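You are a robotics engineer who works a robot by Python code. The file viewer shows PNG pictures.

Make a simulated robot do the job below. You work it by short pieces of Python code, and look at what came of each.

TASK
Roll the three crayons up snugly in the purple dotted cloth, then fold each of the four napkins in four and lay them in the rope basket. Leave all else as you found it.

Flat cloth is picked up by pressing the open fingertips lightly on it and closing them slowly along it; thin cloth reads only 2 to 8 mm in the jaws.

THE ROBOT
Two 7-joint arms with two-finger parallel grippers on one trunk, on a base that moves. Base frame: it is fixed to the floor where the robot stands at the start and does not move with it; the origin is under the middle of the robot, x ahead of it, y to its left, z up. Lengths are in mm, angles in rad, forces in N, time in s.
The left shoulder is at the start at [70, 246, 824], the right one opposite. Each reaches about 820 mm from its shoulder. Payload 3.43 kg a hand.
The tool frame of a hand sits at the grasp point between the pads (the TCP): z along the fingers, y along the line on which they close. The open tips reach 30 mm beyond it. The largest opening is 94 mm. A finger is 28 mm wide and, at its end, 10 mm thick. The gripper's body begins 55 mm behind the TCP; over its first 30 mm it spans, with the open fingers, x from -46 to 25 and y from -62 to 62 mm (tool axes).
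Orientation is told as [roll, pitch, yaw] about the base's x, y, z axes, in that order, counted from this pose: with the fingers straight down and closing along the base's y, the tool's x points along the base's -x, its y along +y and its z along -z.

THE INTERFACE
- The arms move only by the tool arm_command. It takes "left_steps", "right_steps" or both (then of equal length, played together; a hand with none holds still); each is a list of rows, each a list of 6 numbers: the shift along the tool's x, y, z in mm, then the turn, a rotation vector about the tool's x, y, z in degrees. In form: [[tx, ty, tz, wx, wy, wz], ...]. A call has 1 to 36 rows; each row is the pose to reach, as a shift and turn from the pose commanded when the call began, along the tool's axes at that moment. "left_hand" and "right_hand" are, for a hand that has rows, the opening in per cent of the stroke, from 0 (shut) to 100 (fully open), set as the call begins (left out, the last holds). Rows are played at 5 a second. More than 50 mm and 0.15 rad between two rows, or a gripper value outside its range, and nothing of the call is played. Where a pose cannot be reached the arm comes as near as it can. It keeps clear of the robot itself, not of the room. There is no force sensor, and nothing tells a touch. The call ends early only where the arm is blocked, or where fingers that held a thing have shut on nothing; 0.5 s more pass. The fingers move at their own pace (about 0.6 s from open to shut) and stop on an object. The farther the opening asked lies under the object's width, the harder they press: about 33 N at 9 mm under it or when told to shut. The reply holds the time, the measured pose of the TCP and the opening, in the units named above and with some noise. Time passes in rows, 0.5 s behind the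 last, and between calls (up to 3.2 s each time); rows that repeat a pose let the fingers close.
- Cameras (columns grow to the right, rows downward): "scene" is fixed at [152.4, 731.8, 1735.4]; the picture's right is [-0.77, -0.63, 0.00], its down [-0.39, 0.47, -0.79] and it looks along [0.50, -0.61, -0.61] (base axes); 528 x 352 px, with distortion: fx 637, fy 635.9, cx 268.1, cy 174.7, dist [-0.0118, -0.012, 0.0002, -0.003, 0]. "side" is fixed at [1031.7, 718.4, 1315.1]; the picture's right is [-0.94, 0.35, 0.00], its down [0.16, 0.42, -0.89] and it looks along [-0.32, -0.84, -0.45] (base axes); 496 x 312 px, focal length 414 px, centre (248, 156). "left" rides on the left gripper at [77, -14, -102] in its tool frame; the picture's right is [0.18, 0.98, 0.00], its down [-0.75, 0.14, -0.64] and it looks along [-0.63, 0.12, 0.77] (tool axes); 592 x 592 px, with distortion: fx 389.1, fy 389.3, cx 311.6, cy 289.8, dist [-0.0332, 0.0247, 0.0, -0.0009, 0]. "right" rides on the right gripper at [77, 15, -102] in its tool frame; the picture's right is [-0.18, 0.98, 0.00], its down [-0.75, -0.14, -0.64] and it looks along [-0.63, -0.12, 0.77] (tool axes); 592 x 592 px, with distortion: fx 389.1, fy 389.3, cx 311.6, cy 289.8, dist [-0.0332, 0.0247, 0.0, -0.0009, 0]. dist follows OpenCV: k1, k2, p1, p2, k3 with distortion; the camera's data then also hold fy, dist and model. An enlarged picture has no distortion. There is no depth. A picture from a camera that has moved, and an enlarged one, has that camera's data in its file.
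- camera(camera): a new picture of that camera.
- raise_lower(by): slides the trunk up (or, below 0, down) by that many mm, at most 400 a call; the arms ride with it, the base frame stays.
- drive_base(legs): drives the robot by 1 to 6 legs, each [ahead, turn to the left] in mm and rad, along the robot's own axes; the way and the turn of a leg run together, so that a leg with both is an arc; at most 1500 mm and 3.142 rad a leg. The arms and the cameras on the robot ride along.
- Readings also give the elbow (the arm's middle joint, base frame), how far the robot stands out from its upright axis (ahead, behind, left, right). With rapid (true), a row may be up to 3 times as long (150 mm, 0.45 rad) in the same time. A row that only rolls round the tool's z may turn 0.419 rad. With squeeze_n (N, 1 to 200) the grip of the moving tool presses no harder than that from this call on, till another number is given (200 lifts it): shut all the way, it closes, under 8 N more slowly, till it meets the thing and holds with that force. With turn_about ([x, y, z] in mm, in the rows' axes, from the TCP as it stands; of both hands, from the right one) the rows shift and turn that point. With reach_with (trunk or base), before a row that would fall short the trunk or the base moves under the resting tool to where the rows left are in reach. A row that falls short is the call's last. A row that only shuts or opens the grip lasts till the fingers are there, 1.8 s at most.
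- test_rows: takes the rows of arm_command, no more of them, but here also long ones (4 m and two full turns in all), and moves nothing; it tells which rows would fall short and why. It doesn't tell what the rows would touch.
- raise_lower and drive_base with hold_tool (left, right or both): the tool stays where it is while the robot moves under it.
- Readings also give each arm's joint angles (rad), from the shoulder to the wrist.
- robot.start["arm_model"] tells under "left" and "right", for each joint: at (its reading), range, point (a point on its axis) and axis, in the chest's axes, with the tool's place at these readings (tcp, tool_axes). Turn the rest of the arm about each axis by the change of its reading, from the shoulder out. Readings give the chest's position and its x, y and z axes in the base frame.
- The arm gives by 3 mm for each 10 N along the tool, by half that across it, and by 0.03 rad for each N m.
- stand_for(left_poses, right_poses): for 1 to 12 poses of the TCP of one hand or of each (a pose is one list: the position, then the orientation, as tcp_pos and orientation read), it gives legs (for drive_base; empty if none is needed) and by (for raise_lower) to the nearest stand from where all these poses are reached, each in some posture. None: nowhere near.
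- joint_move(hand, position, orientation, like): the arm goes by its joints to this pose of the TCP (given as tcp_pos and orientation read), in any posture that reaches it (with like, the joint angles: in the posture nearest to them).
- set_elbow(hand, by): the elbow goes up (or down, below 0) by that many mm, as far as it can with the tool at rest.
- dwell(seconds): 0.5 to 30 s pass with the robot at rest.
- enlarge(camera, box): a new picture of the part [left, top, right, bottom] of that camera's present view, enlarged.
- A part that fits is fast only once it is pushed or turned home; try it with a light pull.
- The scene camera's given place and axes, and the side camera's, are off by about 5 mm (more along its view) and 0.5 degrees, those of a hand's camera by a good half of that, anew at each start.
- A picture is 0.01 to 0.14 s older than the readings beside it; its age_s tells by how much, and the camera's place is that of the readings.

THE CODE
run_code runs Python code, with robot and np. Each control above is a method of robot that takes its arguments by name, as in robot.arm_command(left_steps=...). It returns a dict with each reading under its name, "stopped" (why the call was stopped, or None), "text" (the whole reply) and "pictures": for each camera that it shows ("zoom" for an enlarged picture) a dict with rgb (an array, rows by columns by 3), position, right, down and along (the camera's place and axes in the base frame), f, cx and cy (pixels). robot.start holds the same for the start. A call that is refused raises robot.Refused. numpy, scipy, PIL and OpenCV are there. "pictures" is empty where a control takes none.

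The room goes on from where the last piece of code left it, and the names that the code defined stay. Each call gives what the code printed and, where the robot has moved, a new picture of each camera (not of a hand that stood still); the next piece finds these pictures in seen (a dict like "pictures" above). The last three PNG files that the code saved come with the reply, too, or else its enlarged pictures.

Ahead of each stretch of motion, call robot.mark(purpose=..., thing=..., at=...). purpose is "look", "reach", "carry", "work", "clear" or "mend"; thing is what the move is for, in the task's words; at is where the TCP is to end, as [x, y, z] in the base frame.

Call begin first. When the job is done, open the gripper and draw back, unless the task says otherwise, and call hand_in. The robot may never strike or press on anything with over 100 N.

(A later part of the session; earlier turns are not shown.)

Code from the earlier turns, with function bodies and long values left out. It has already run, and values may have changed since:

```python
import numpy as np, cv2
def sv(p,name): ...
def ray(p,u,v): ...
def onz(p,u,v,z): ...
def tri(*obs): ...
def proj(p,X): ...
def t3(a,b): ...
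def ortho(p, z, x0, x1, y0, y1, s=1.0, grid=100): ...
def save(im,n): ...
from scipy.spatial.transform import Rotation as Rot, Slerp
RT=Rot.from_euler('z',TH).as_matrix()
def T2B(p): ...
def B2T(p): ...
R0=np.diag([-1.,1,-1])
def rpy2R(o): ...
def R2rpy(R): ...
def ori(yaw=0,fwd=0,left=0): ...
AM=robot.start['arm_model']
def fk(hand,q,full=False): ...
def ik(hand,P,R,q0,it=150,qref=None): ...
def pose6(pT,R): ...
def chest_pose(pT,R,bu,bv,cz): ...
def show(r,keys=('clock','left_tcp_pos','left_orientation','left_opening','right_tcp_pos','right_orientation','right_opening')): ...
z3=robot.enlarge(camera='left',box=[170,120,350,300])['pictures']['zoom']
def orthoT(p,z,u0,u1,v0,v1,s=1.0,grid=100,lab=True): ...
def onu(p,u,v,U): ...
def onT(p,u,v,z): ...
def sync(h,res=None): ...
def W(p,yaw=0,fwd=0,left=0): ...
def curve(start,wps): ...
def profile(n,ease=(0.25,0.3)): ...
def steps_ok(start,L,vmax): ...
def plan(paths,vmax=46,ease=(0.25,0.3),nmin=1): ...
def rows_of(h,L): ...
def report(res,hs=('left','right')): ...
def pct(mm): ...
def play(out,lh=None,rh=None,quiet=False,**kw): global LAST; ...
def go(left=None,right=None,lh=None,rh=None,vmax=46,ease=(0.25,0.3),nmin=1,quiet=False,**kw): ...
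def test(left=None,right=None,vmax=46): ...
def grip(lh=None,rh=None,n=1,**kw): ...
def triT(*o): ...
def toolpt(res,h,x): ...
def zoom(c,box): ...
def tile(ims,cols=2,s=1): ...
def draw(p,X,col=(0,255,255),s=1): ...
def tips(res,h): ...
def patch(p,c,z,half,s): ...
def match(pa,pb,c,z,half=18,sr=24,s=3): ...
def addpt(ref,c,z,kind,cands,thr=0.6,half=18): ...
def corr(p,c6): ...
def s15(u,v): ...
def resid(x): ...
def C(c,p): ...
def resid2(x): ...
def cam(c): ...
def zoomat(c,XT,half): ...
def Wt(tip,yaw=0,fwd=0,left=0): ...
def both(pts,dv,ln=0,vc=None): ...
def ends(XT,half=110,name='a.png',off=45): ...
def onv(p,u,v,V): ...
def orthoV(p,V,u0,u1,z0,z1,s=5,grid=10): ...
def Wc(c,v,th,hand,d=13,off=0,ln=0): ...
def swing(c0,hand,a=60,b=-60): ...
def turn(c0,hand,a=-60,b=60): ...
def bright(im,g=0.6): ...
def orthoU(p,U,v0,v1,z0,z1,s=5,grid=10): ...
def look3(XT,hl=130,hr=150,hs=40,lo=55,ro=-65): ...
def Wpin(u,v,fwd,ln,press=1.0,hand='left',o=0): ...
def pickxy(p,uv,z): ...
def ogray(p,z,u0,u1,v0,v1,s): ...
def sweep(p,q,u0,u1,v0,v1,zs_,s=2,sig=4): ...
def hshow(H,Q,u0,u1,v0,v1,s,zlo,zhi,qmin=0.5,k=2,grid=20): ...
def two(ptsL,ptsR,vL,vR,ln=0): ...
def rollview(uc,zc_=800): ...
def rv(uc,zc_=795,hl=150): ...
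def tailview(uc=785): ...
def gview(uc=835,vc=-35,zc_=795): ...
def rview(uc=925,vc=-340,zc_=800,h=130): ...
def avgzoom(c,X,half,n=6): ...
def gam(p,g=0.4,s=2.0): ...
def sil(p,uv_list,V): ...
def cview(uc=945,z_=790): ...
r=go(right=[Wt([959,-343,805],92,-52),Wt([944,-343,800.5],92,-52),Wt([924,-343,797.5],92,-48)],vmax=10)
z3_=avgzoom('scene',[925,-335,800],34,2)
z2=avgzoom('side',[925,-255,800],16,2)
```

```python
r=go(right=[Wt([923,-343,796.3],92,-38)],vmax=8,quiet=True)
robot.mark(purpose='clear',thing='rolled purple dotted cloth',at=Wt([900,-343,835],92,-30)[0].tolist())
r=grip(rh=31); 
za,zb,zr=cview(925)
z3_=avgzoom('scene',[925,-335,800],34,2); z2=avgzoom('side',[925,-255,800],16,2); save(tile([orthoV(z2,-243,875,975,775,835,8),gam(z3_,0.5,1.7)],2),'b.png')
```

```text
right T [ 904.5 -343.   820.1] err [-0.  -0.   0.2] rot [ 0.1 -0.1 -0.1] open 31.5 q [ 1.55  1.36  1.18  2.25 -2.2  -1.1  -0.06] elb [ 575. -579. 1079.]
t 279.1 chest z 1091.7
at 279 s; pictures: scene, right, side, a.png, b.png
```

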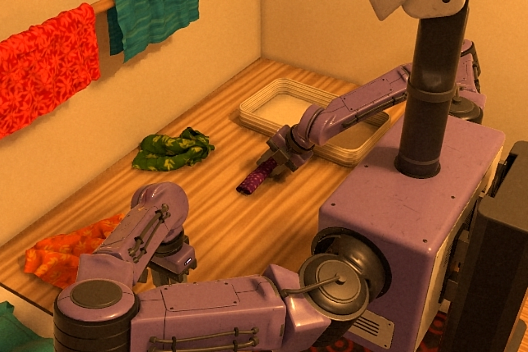

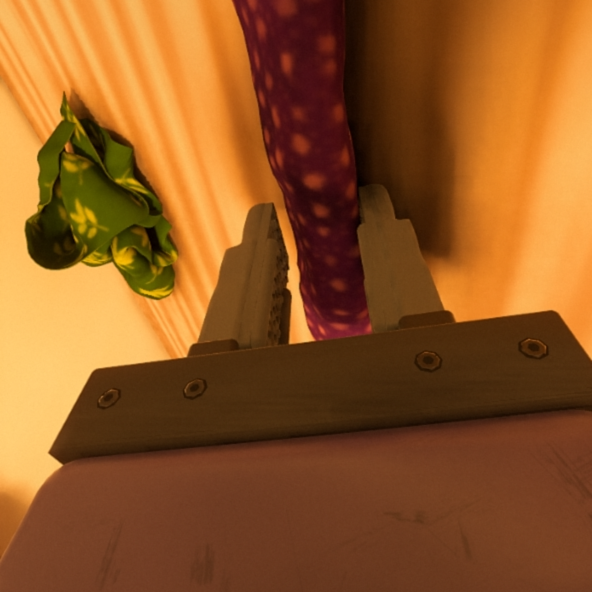

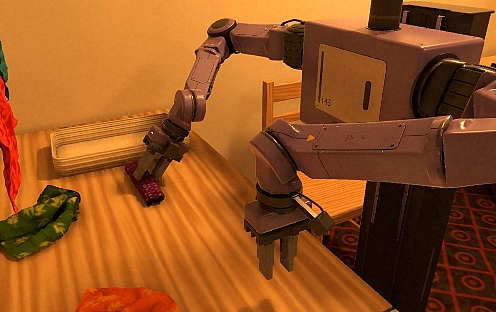

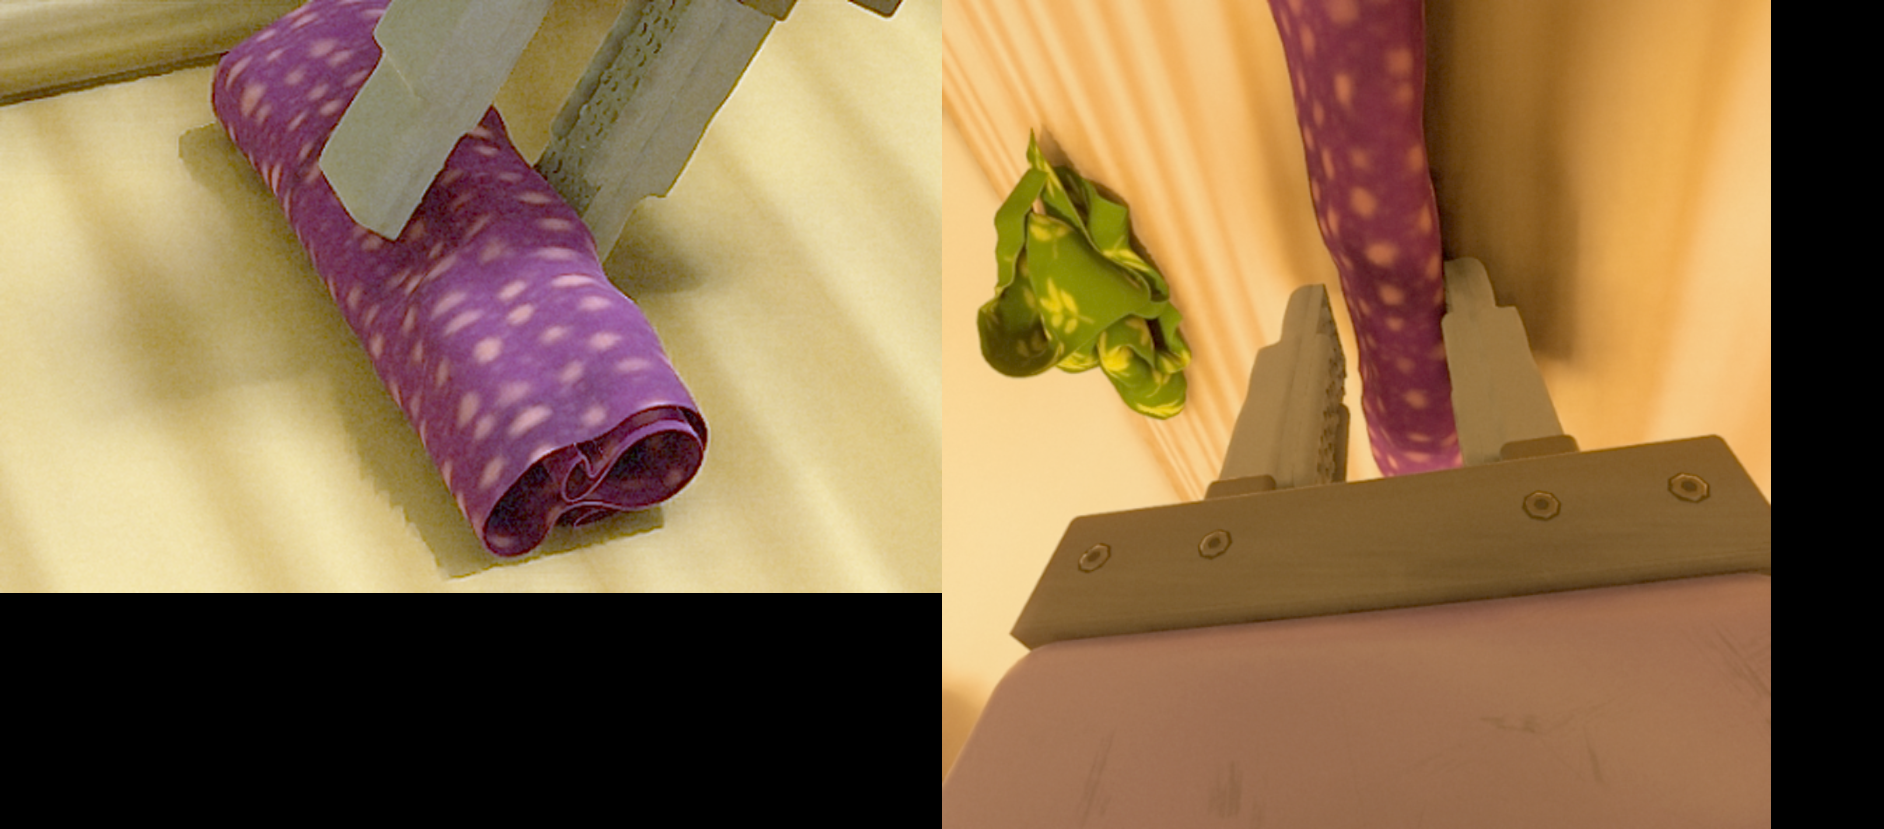

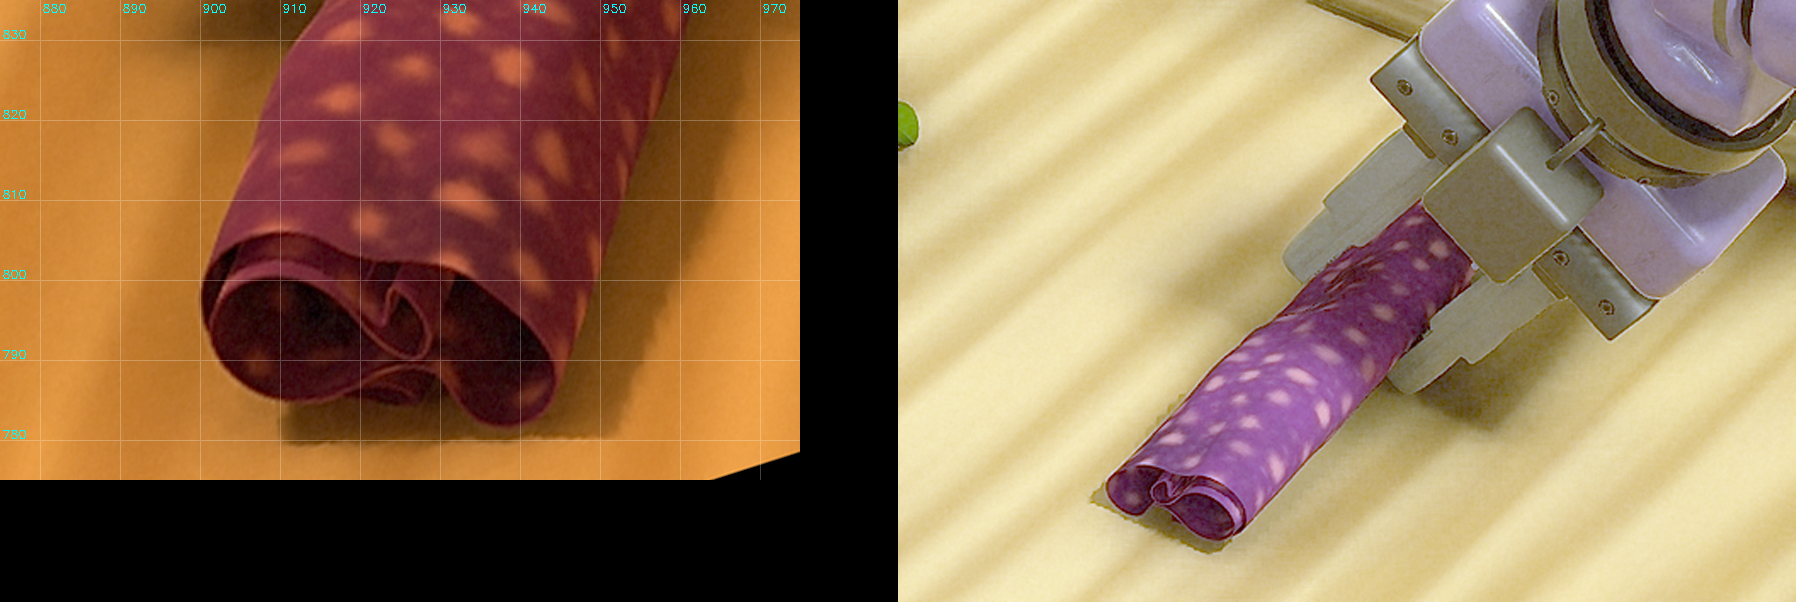

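```python
r=go(right=[Wt([915,-343,799],92,-38),Wt([900,-343,815],92,-36),Wt([885,-340,850],92,-25)],vmax=14)
za,zb,zr=cview(925)
z3_=avgzoom('scene',[925,-335,800],34,2); z2=avgzoom('side',[925,-255,800],16,2); save(tile([orthoV(z2,-243,875,975,775,835,8),gam(z3_,0.5,1.7)],2),'c.png')
```

```text
right T [ 872.8 -340.   877. ] err [ 0.5 -0.  -0.2] rot [0.  0.2 0. ] open 31.5 q [ 1.73  1.4   1.26  2.31 -1.62 -1.4  -0.21] elb [ 564. -582. 1095.]
t 281.1 chest z 1091.7
at 281 s; pictures: scene, right, side, a.png, b.png, c.png
```

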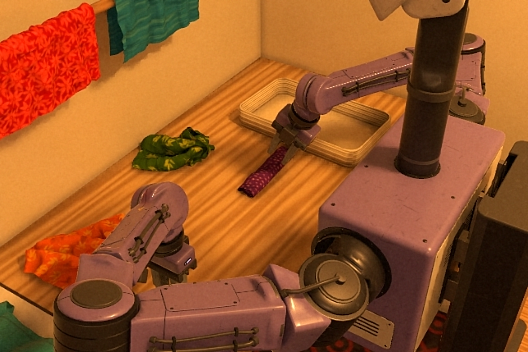

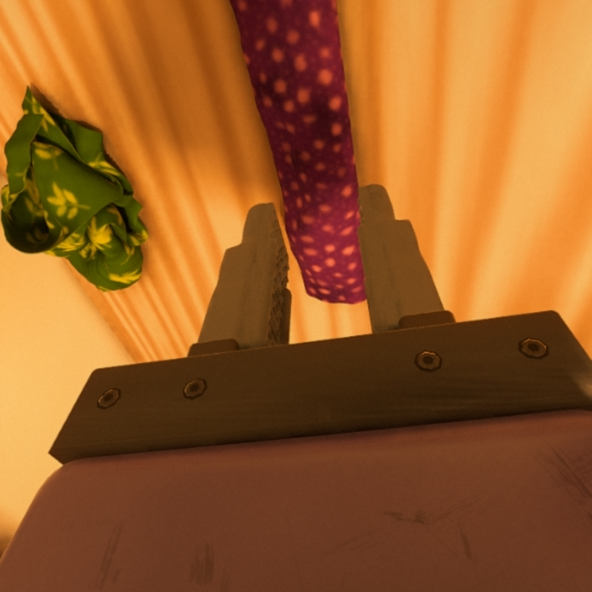

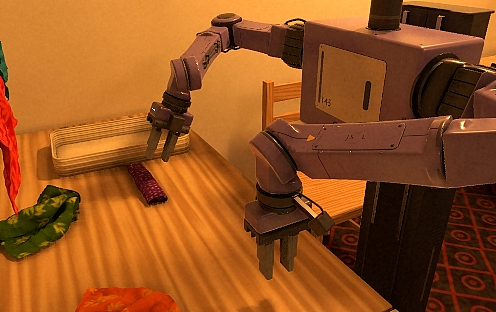

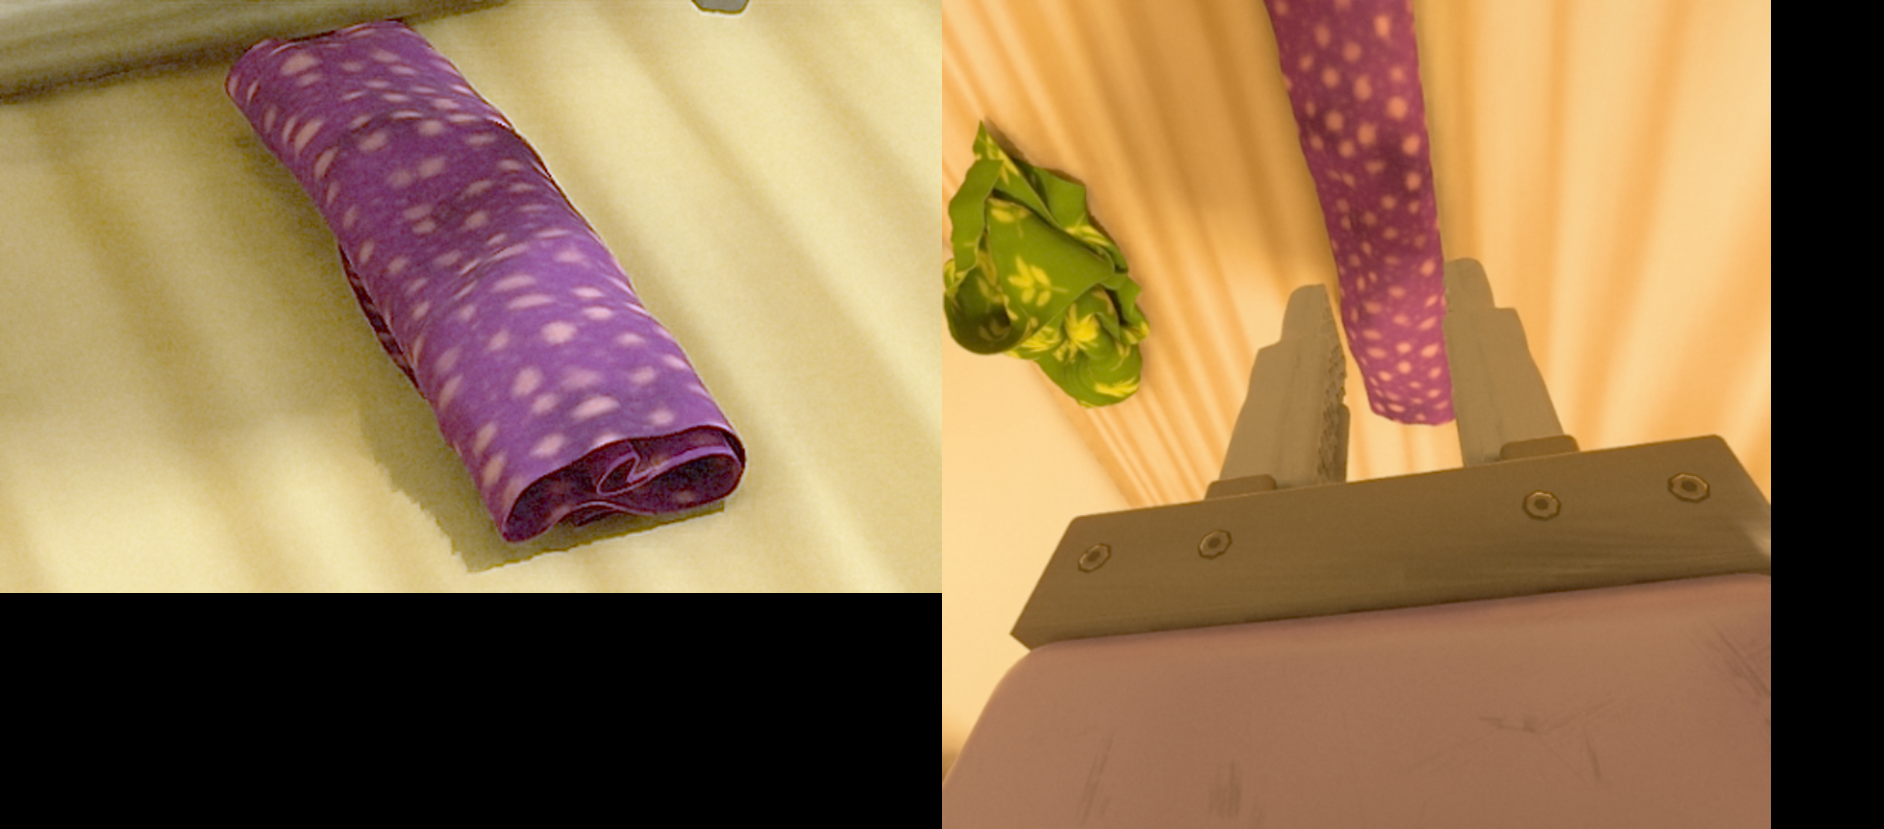

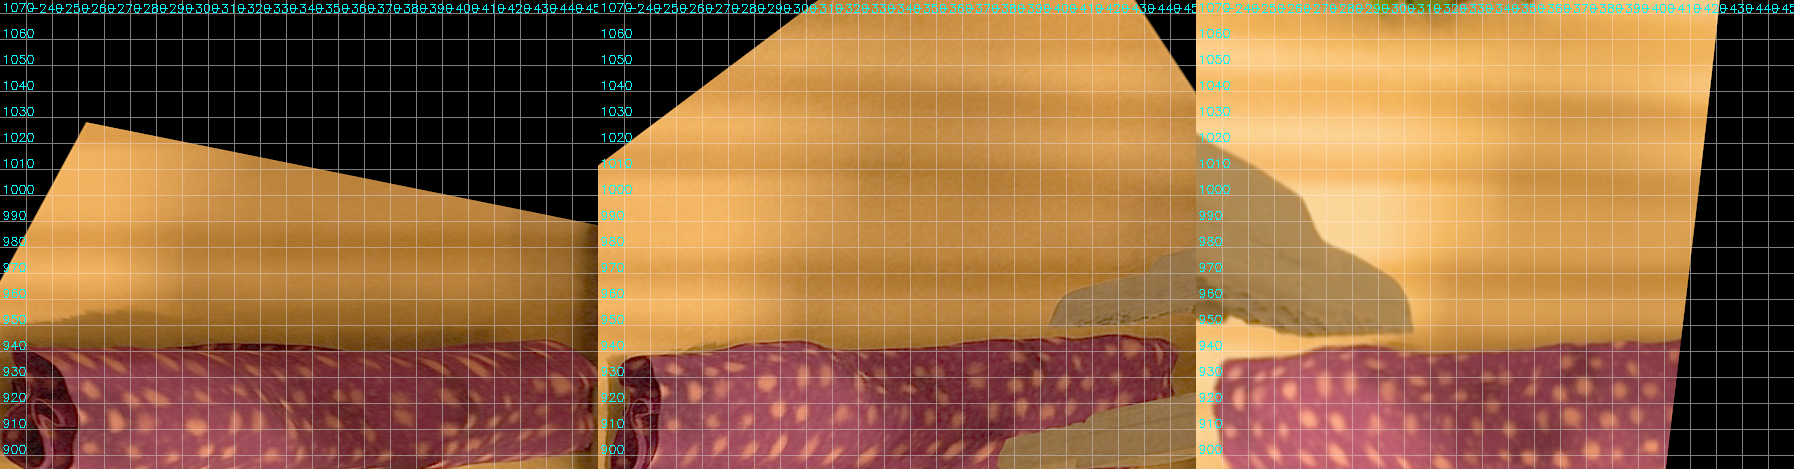

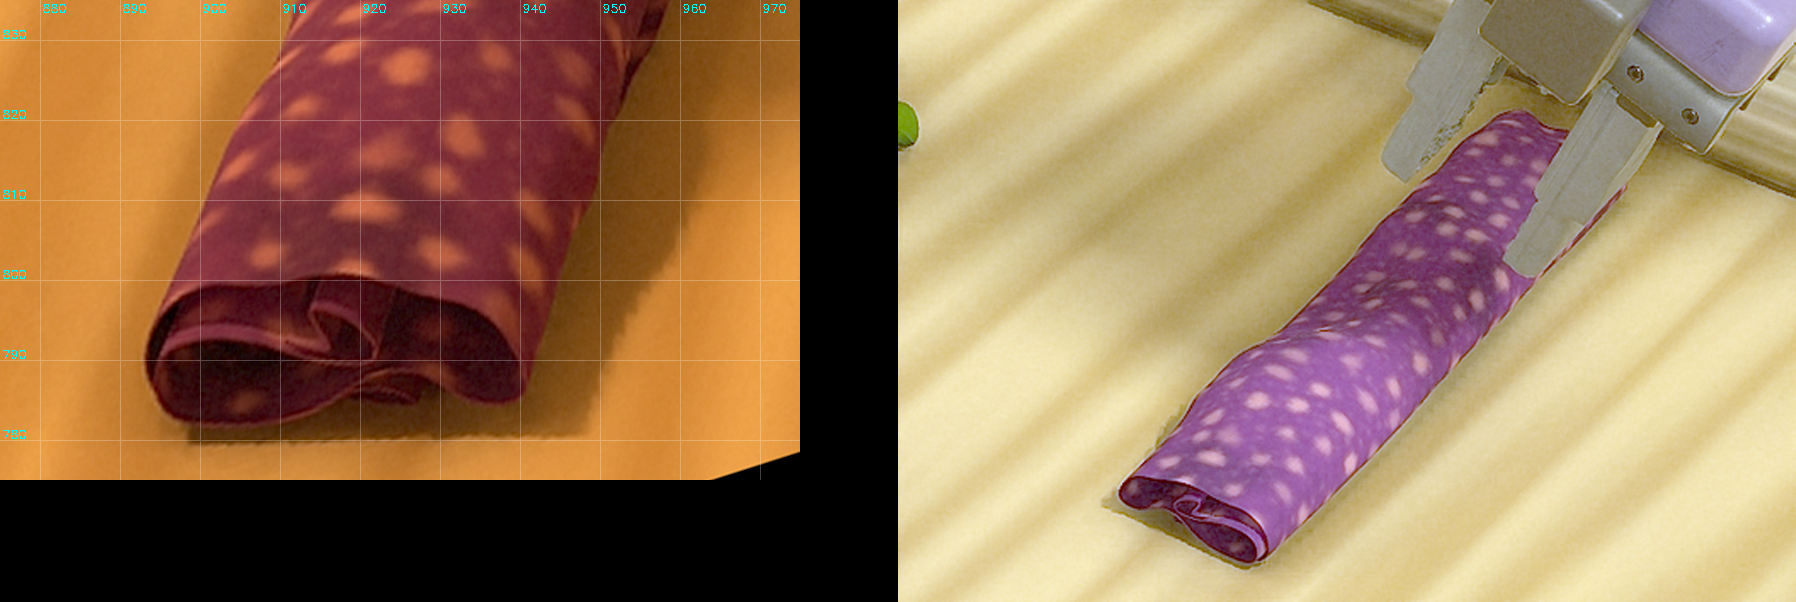

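```python
zs=avgzoom('side',[1090,90,790],75,2); zc=avgzoom('scene',[1090,90,790],70,2)
save(tile([gam(zs,0.7,1.85),gam(zc,0.7,1.75)],2),'a.png')
za=avgzoom('side',[1170,-290,810],42,2); zb=avgzoom('scene',[1170,-290,810],42,2)
save(tile([gam(za,0.55,1.85),gam(zb,0.55,1.75)],2),'b.png')
ps=cam('scene'); pd=cam('side')
z5_=C('scene',zoom('scene',[0,0,225,150])); z6_=C('side',zoom('side',[0,20,330,228]))
save(tile([cv2.resize(bright(z5_['rgb'],0.8),None,fx=1.75,fy=1.75,interpolation=cv2.INTER_CUBIC),cv2.resize(bright(z6_['rgb'],0.8),None,fx=1.85,fy=1.85,interpolation=cv2.INTER_CUBIC)],2),'c.png')
for h in ('left','right'):
    print(h); 
    for j in AM[h]['joints'] if isinstance(AM[h],dict) and 'joints' in AM[h] else []: print(j)
```

```text
left
right
at 281 s; pictures: a.png, b.png, c.png
```

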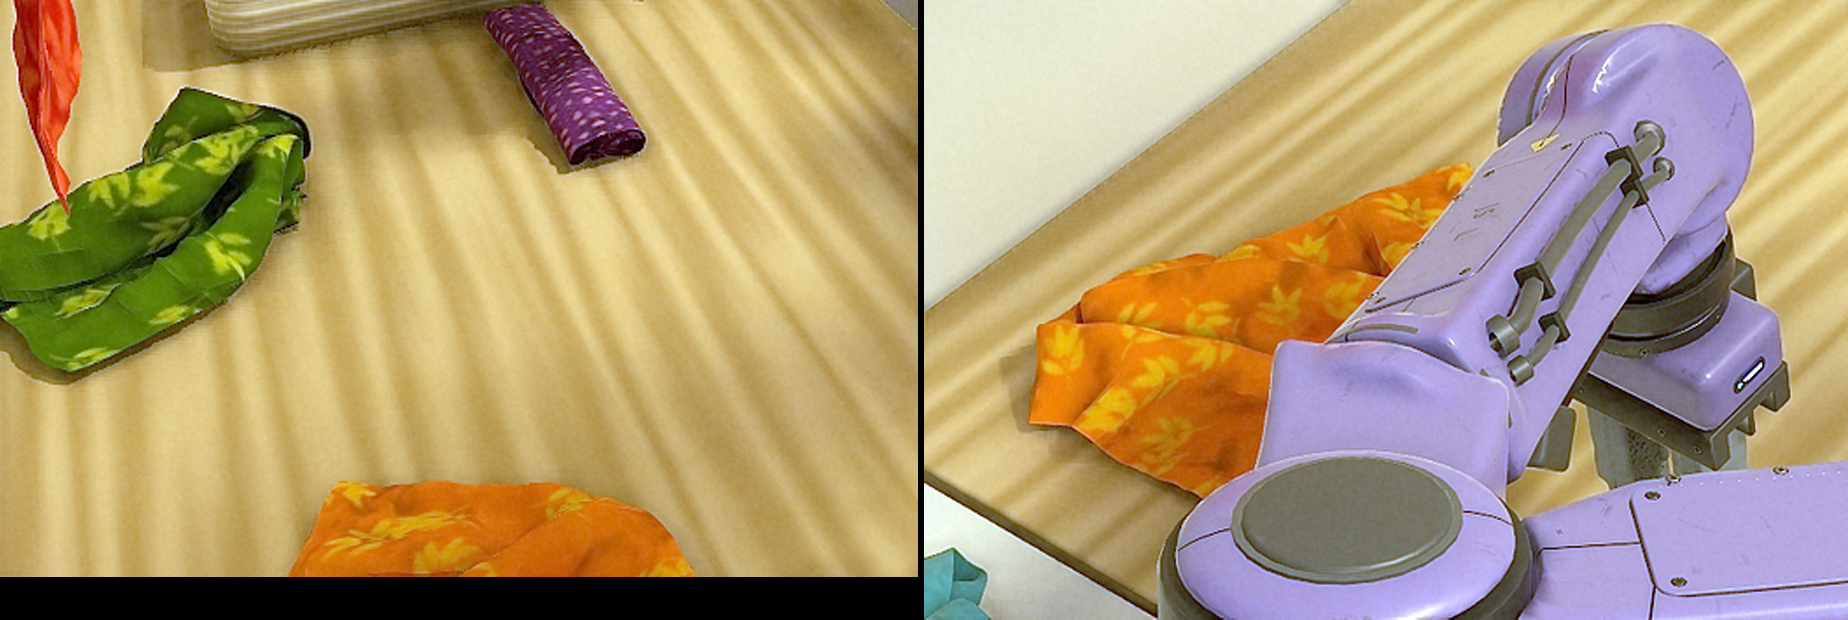

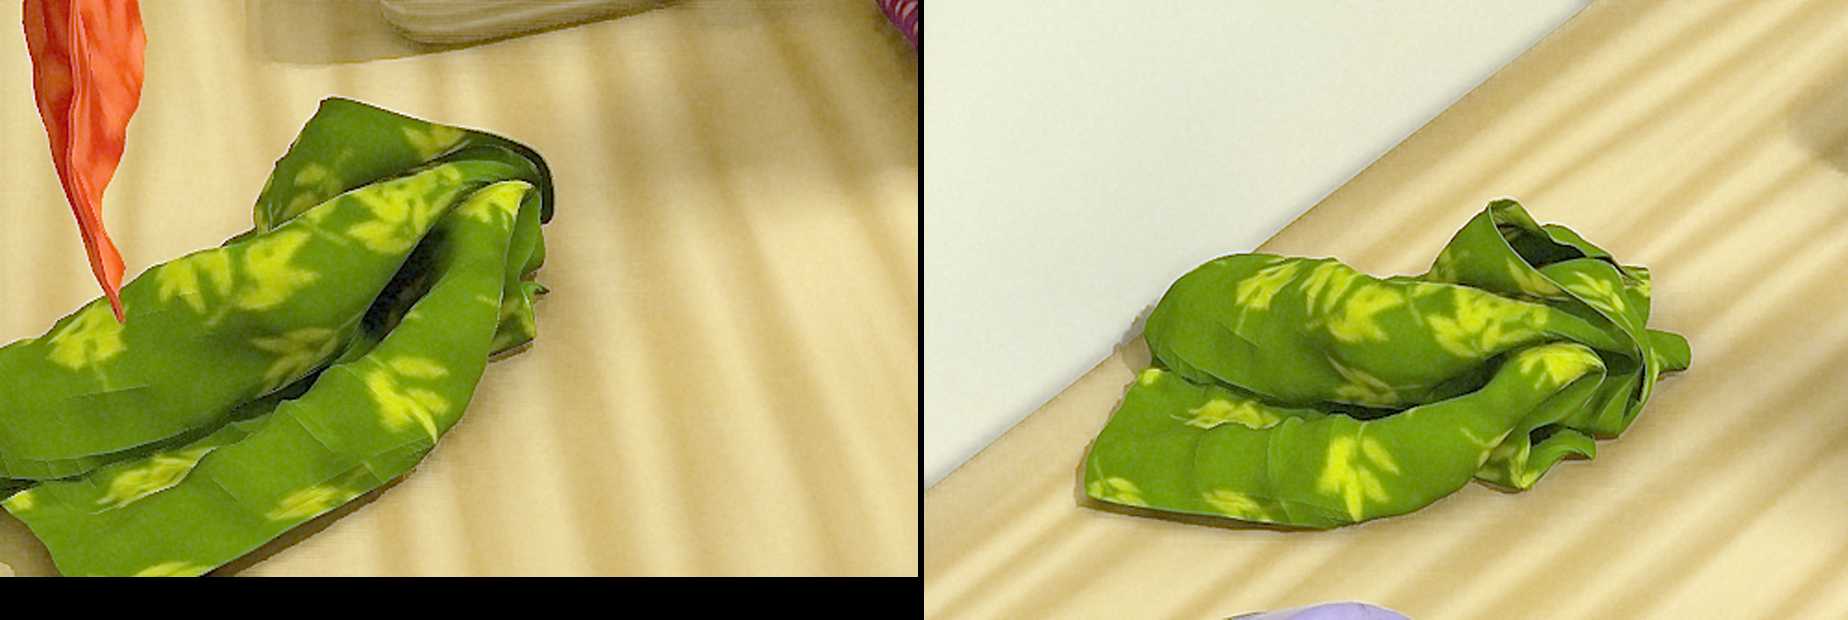

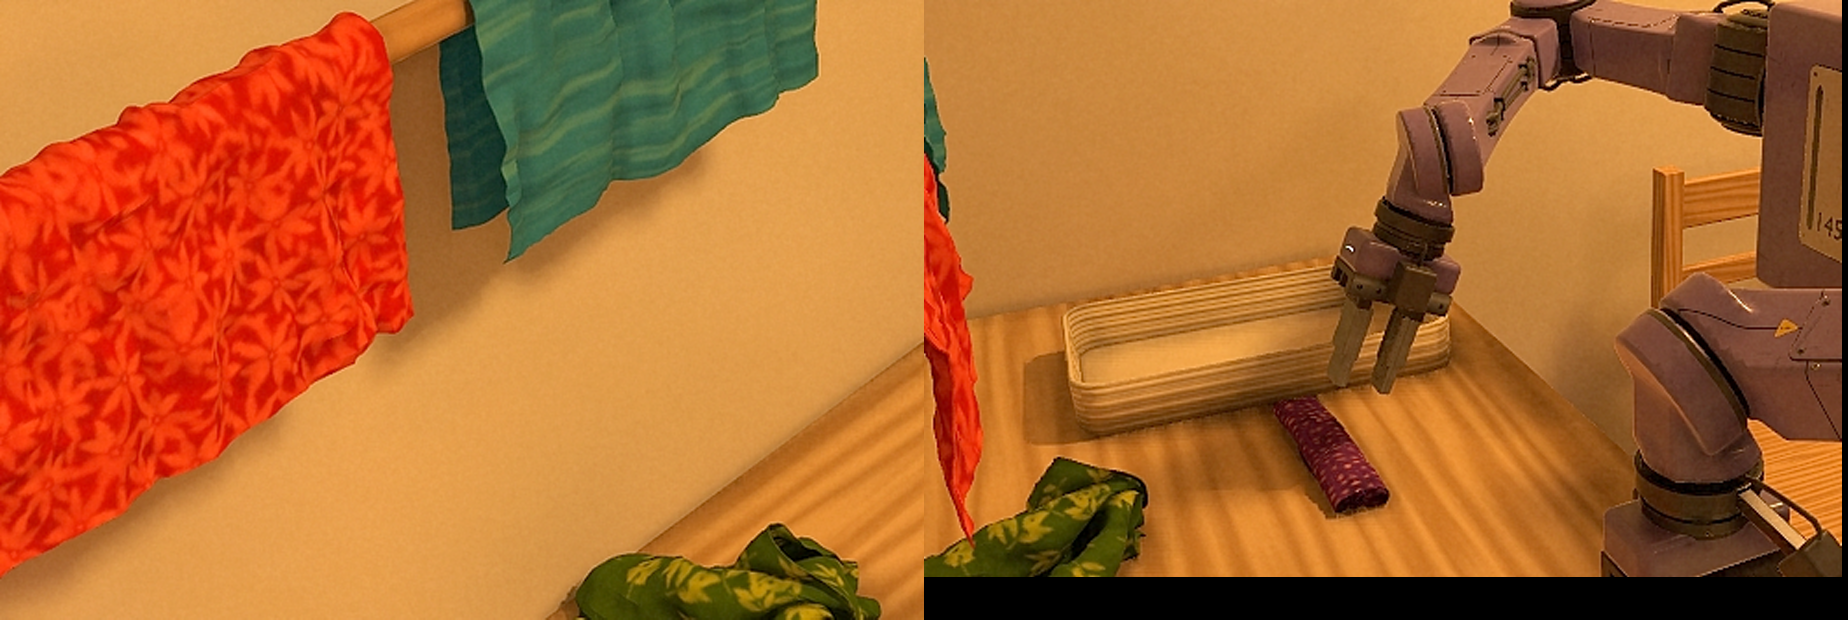

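```python
print(AM['left']['range']); print(np.round(AM['left']['point'],0)); print(AM['left']['tcp'], AM['left']['at'])
zz=C('left',z3) if 'cal' not in z3 else z3
def wb(im,g=0.7):
    f=im.astype(np.float32)/255./np.array([1,0.62,0.3]); return (255*np.clip(f,0,1)**g).astype(np.uint8)
o1=orthoT(z3,783,950,1240,-70,250,3,20); o2=orthoT(zc,783,950,1240,-70,250,3,20)
save(tile([wb(o1),wb(o2)],2,0.97),'a.png')
save(cv2.resize(wb(z3['rgb'],0.9),None,fx=2.2,fy=2.2,interpolation=cv2.INTER_CUBIC),'b.png')
```

```text
[[-1.15192, 2.96706], [-0.40143, 2.56563], [-2.56563, 2.56563], [0.03491, 2.51327], [-2.86234, 2.86234], [-2.86234, 2.86234], [-3.00197, 3.00197]]
[[ 70. 177.   0.]
 [ 70. 246.   0.]
 [102. 302.  59.]
 [195. 412. 204.]
 [277. 356. 253.]
 [427. 196. 314.]
 [427. 196. 259.]]
[427.5, 195.9, 123.7] [2.64557, 0.69866, 1.10113, 1.60117, 0.07871, -2.33368, 1.68023]
at 281 s; pictures: a.png, b.png
```

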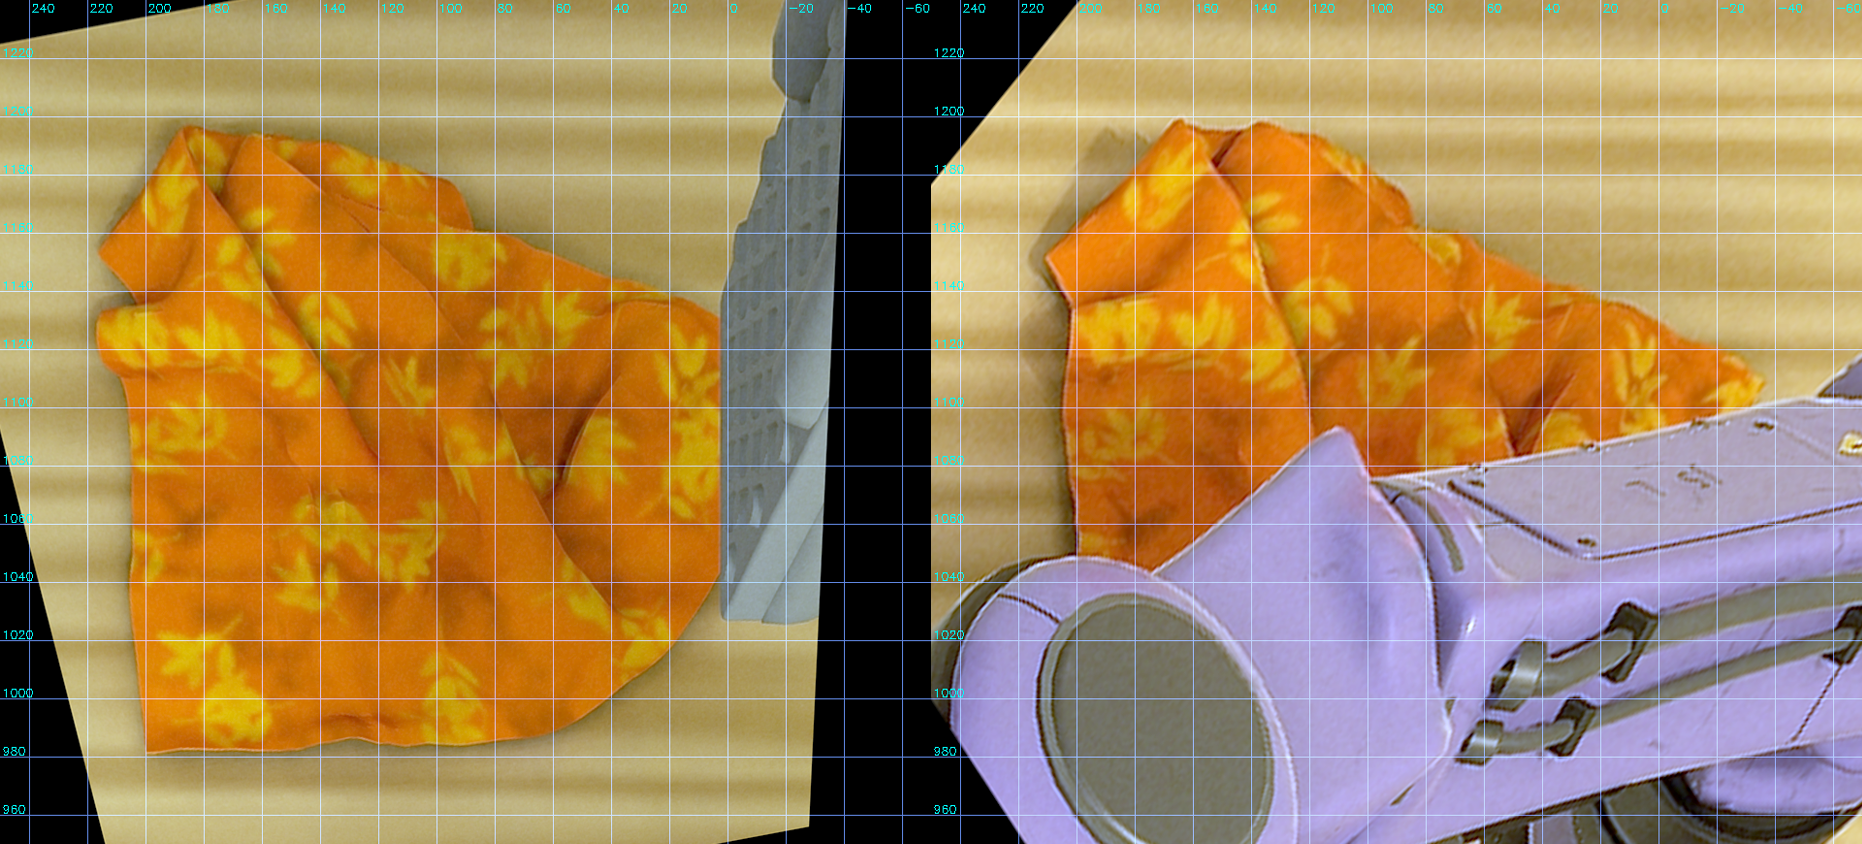

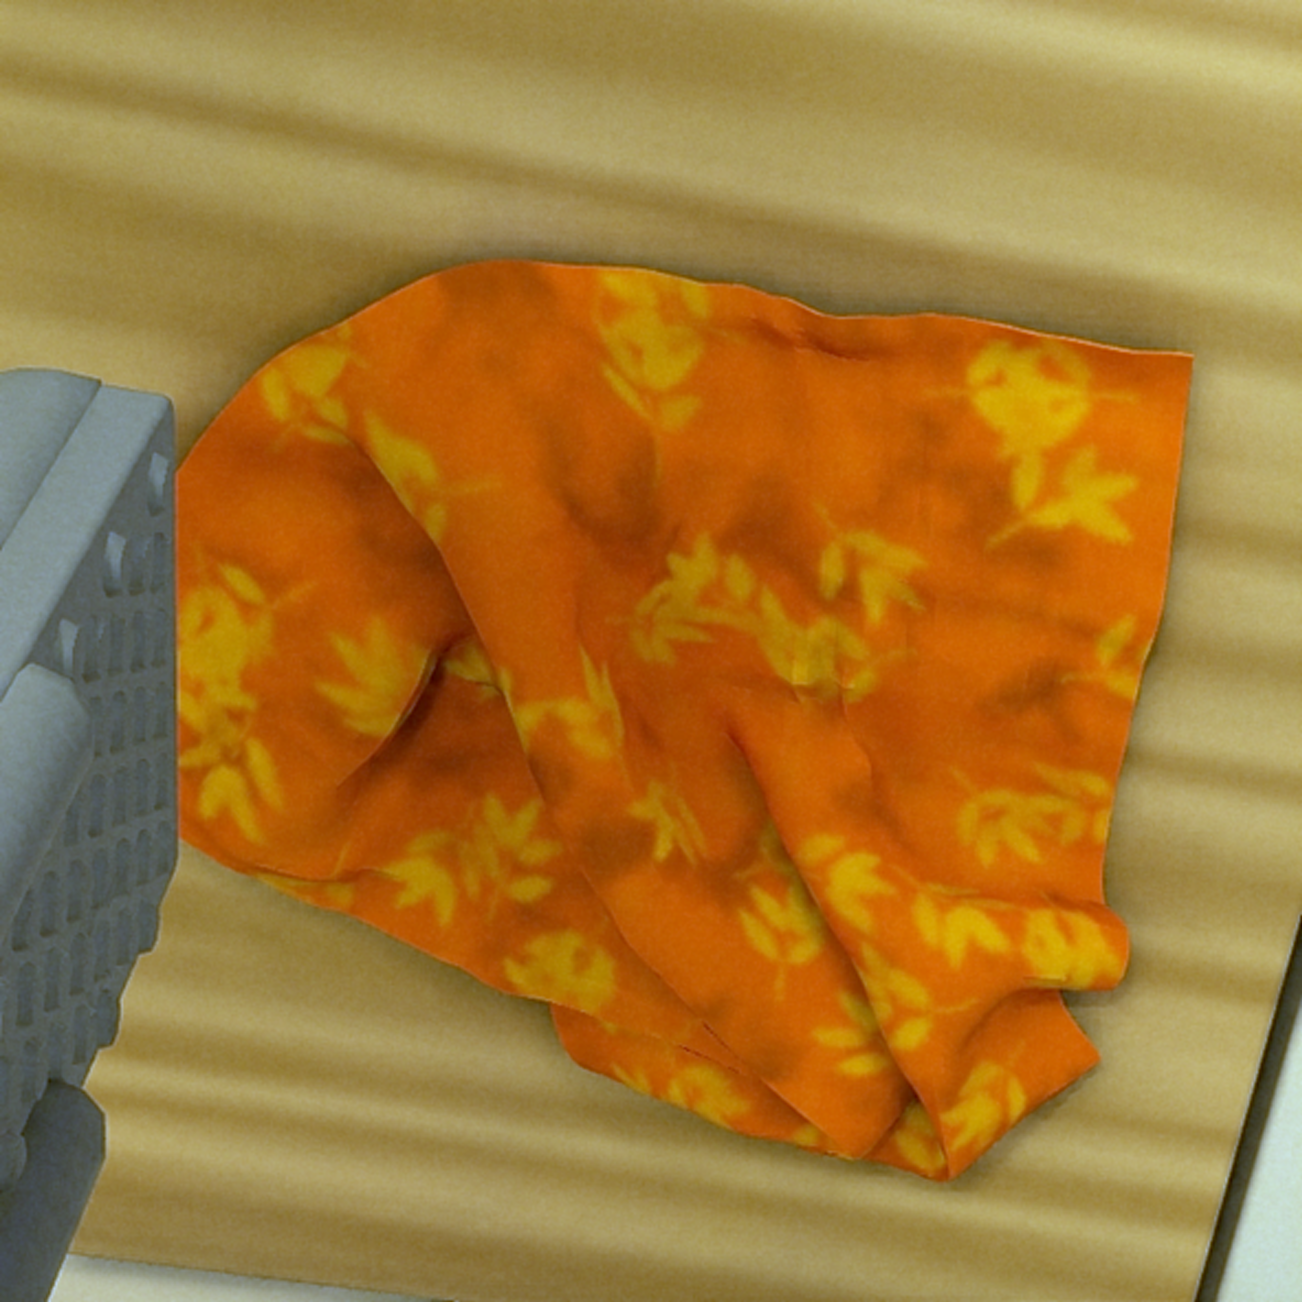

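```python
def ori2(yaw,tilt=0,roll=0):
    "yaw about vertical, then body leans along the hand's own (yawed) +u by tilt, and about the finger width axis by roll"
    return RT@Rot.from_euler('z',yaw,degrees=True).as_matrix()@Rot.from_euler('y',tilt,degrees=True).as_matrix()@Rot.from_euler('x',-roll,degrees=True).as_matrix()@R0
def Wr(tip,R): return (T2B(tip)-30*R[:,2],R)
zs=avgzoom('side',[1080,-20,785],26,2)
save(tile([gam(zs,0.7,1.8),wb(orthoT(zs,782,1000,1150,-70,50,4,10))],2),'a.png')
_=test(left=[Wt([900,160,845],-90,0),Wt([984,186,812],-90,0)],right=[Wr([990,-180,860],ori2(150,15)),Wr([1106,-18,815],ori2(204,24))])
_=test(left=[Wt([984,186,780],-90,0)],right=[Wr([990,-180,860],ori2(150,15)),Wr([1112,-18,785],ori2(204,24))])
_=test(left=[Wt([984,186,780],-90,0),Wt([900,110,1100],-90,-20,10)],right=[Wr([1112,-18,785],ori2(204,24)),Wt([900,-150,1100],90,-20,-15)])
```

```text
19 rows: every row is in reach
19 rows: every row is in reach
35 rows: every row is in reach
at 281 s; pictures: scene, side, a.png
```

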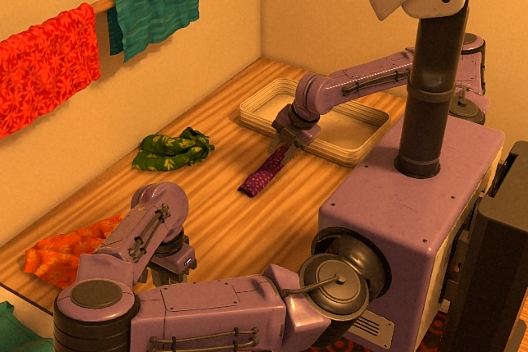

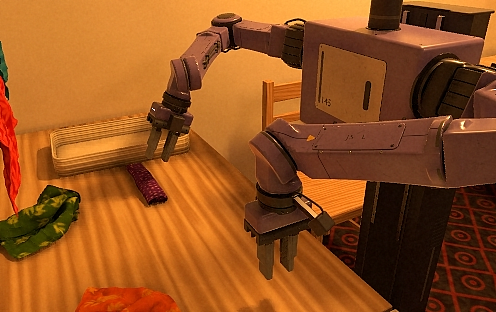

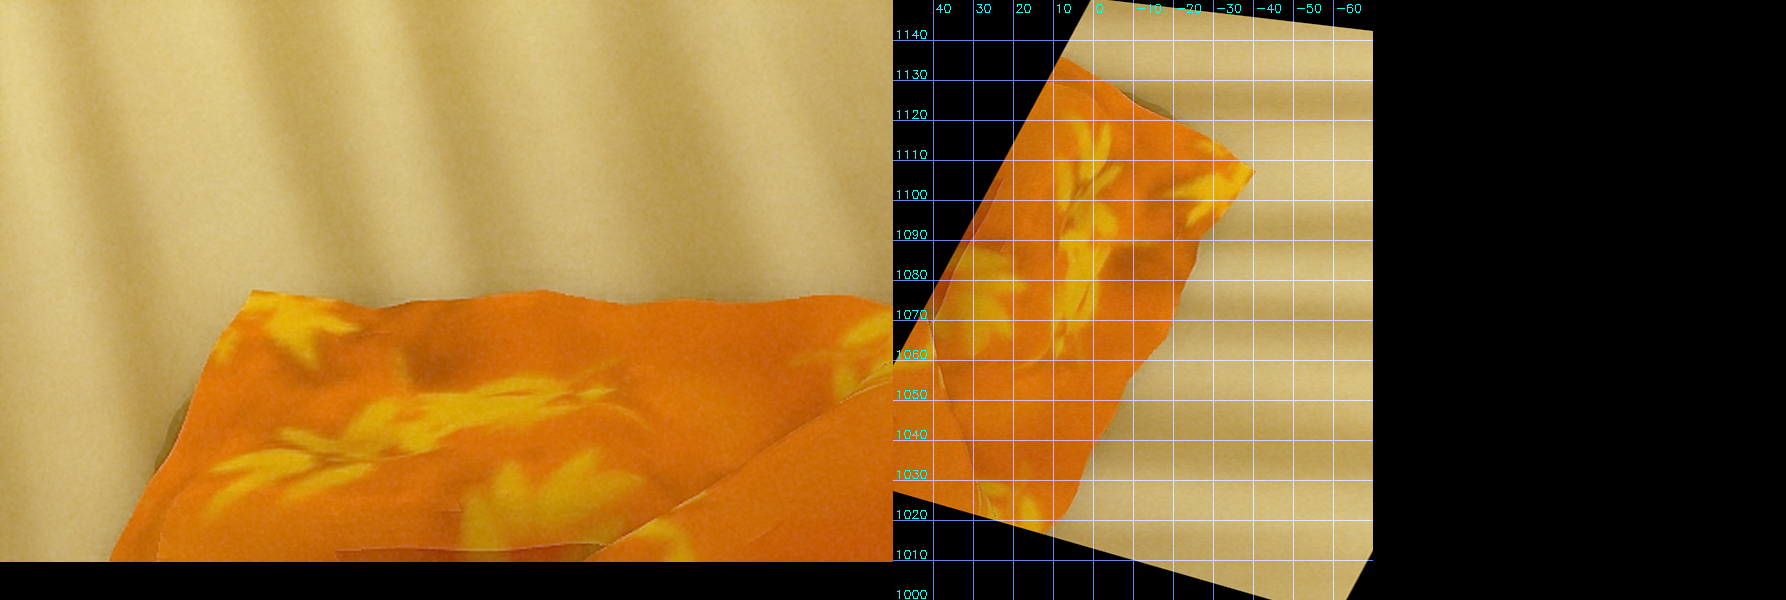

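```python
robot.mark(purpose='reach',thing='orange napkin, two corners',at=Wr([1113,-18,812],ori2(200,24))[0].tolist())
r=go(left=[Wt([905,162,842],-90,0),Wt([986,186,810],-90,0)],right=[Wr([995,-175,865],ori2(148,15)),Wr([1108,-20,815],ori2(200,24))],lh=20,rh=24)
pl=cam('left'); pr=cam('right')
save(tile([wb(pl['rgb']),wb(pr['rgb'])],2,1.5),'a.png')
save(tile([wb(orthoT(pl,782,940,1060,120,240,6,10)),wb(orthoT(pr,783,1050,1170,-80,40,6,10))],2),'b.png')
```

```text
left T [986.3 185.7 839.4] err [ 0.3 -0.3 -0.6] rot [-0.2  0.1 -0.1] open 21.7 q [ 1.77  0.74  1.11  1.48 -0.95 -1.5  -0.45] elb [ 719.  366. 1125.]
right T [1096.8  -23.6  842.2] err [ 0.3  0.6 -0.2] rot [ 0.1 -0.1  0.1] open 22.8 q [ 1.45  0.    1.54  0.82 -1.49 -1.28 -2.25] elb [ 776. -273. 1055.]
t 285.3 chest z 1091.4
at 285 s; pictures: scene, right, left, side, a.png, b.png
```

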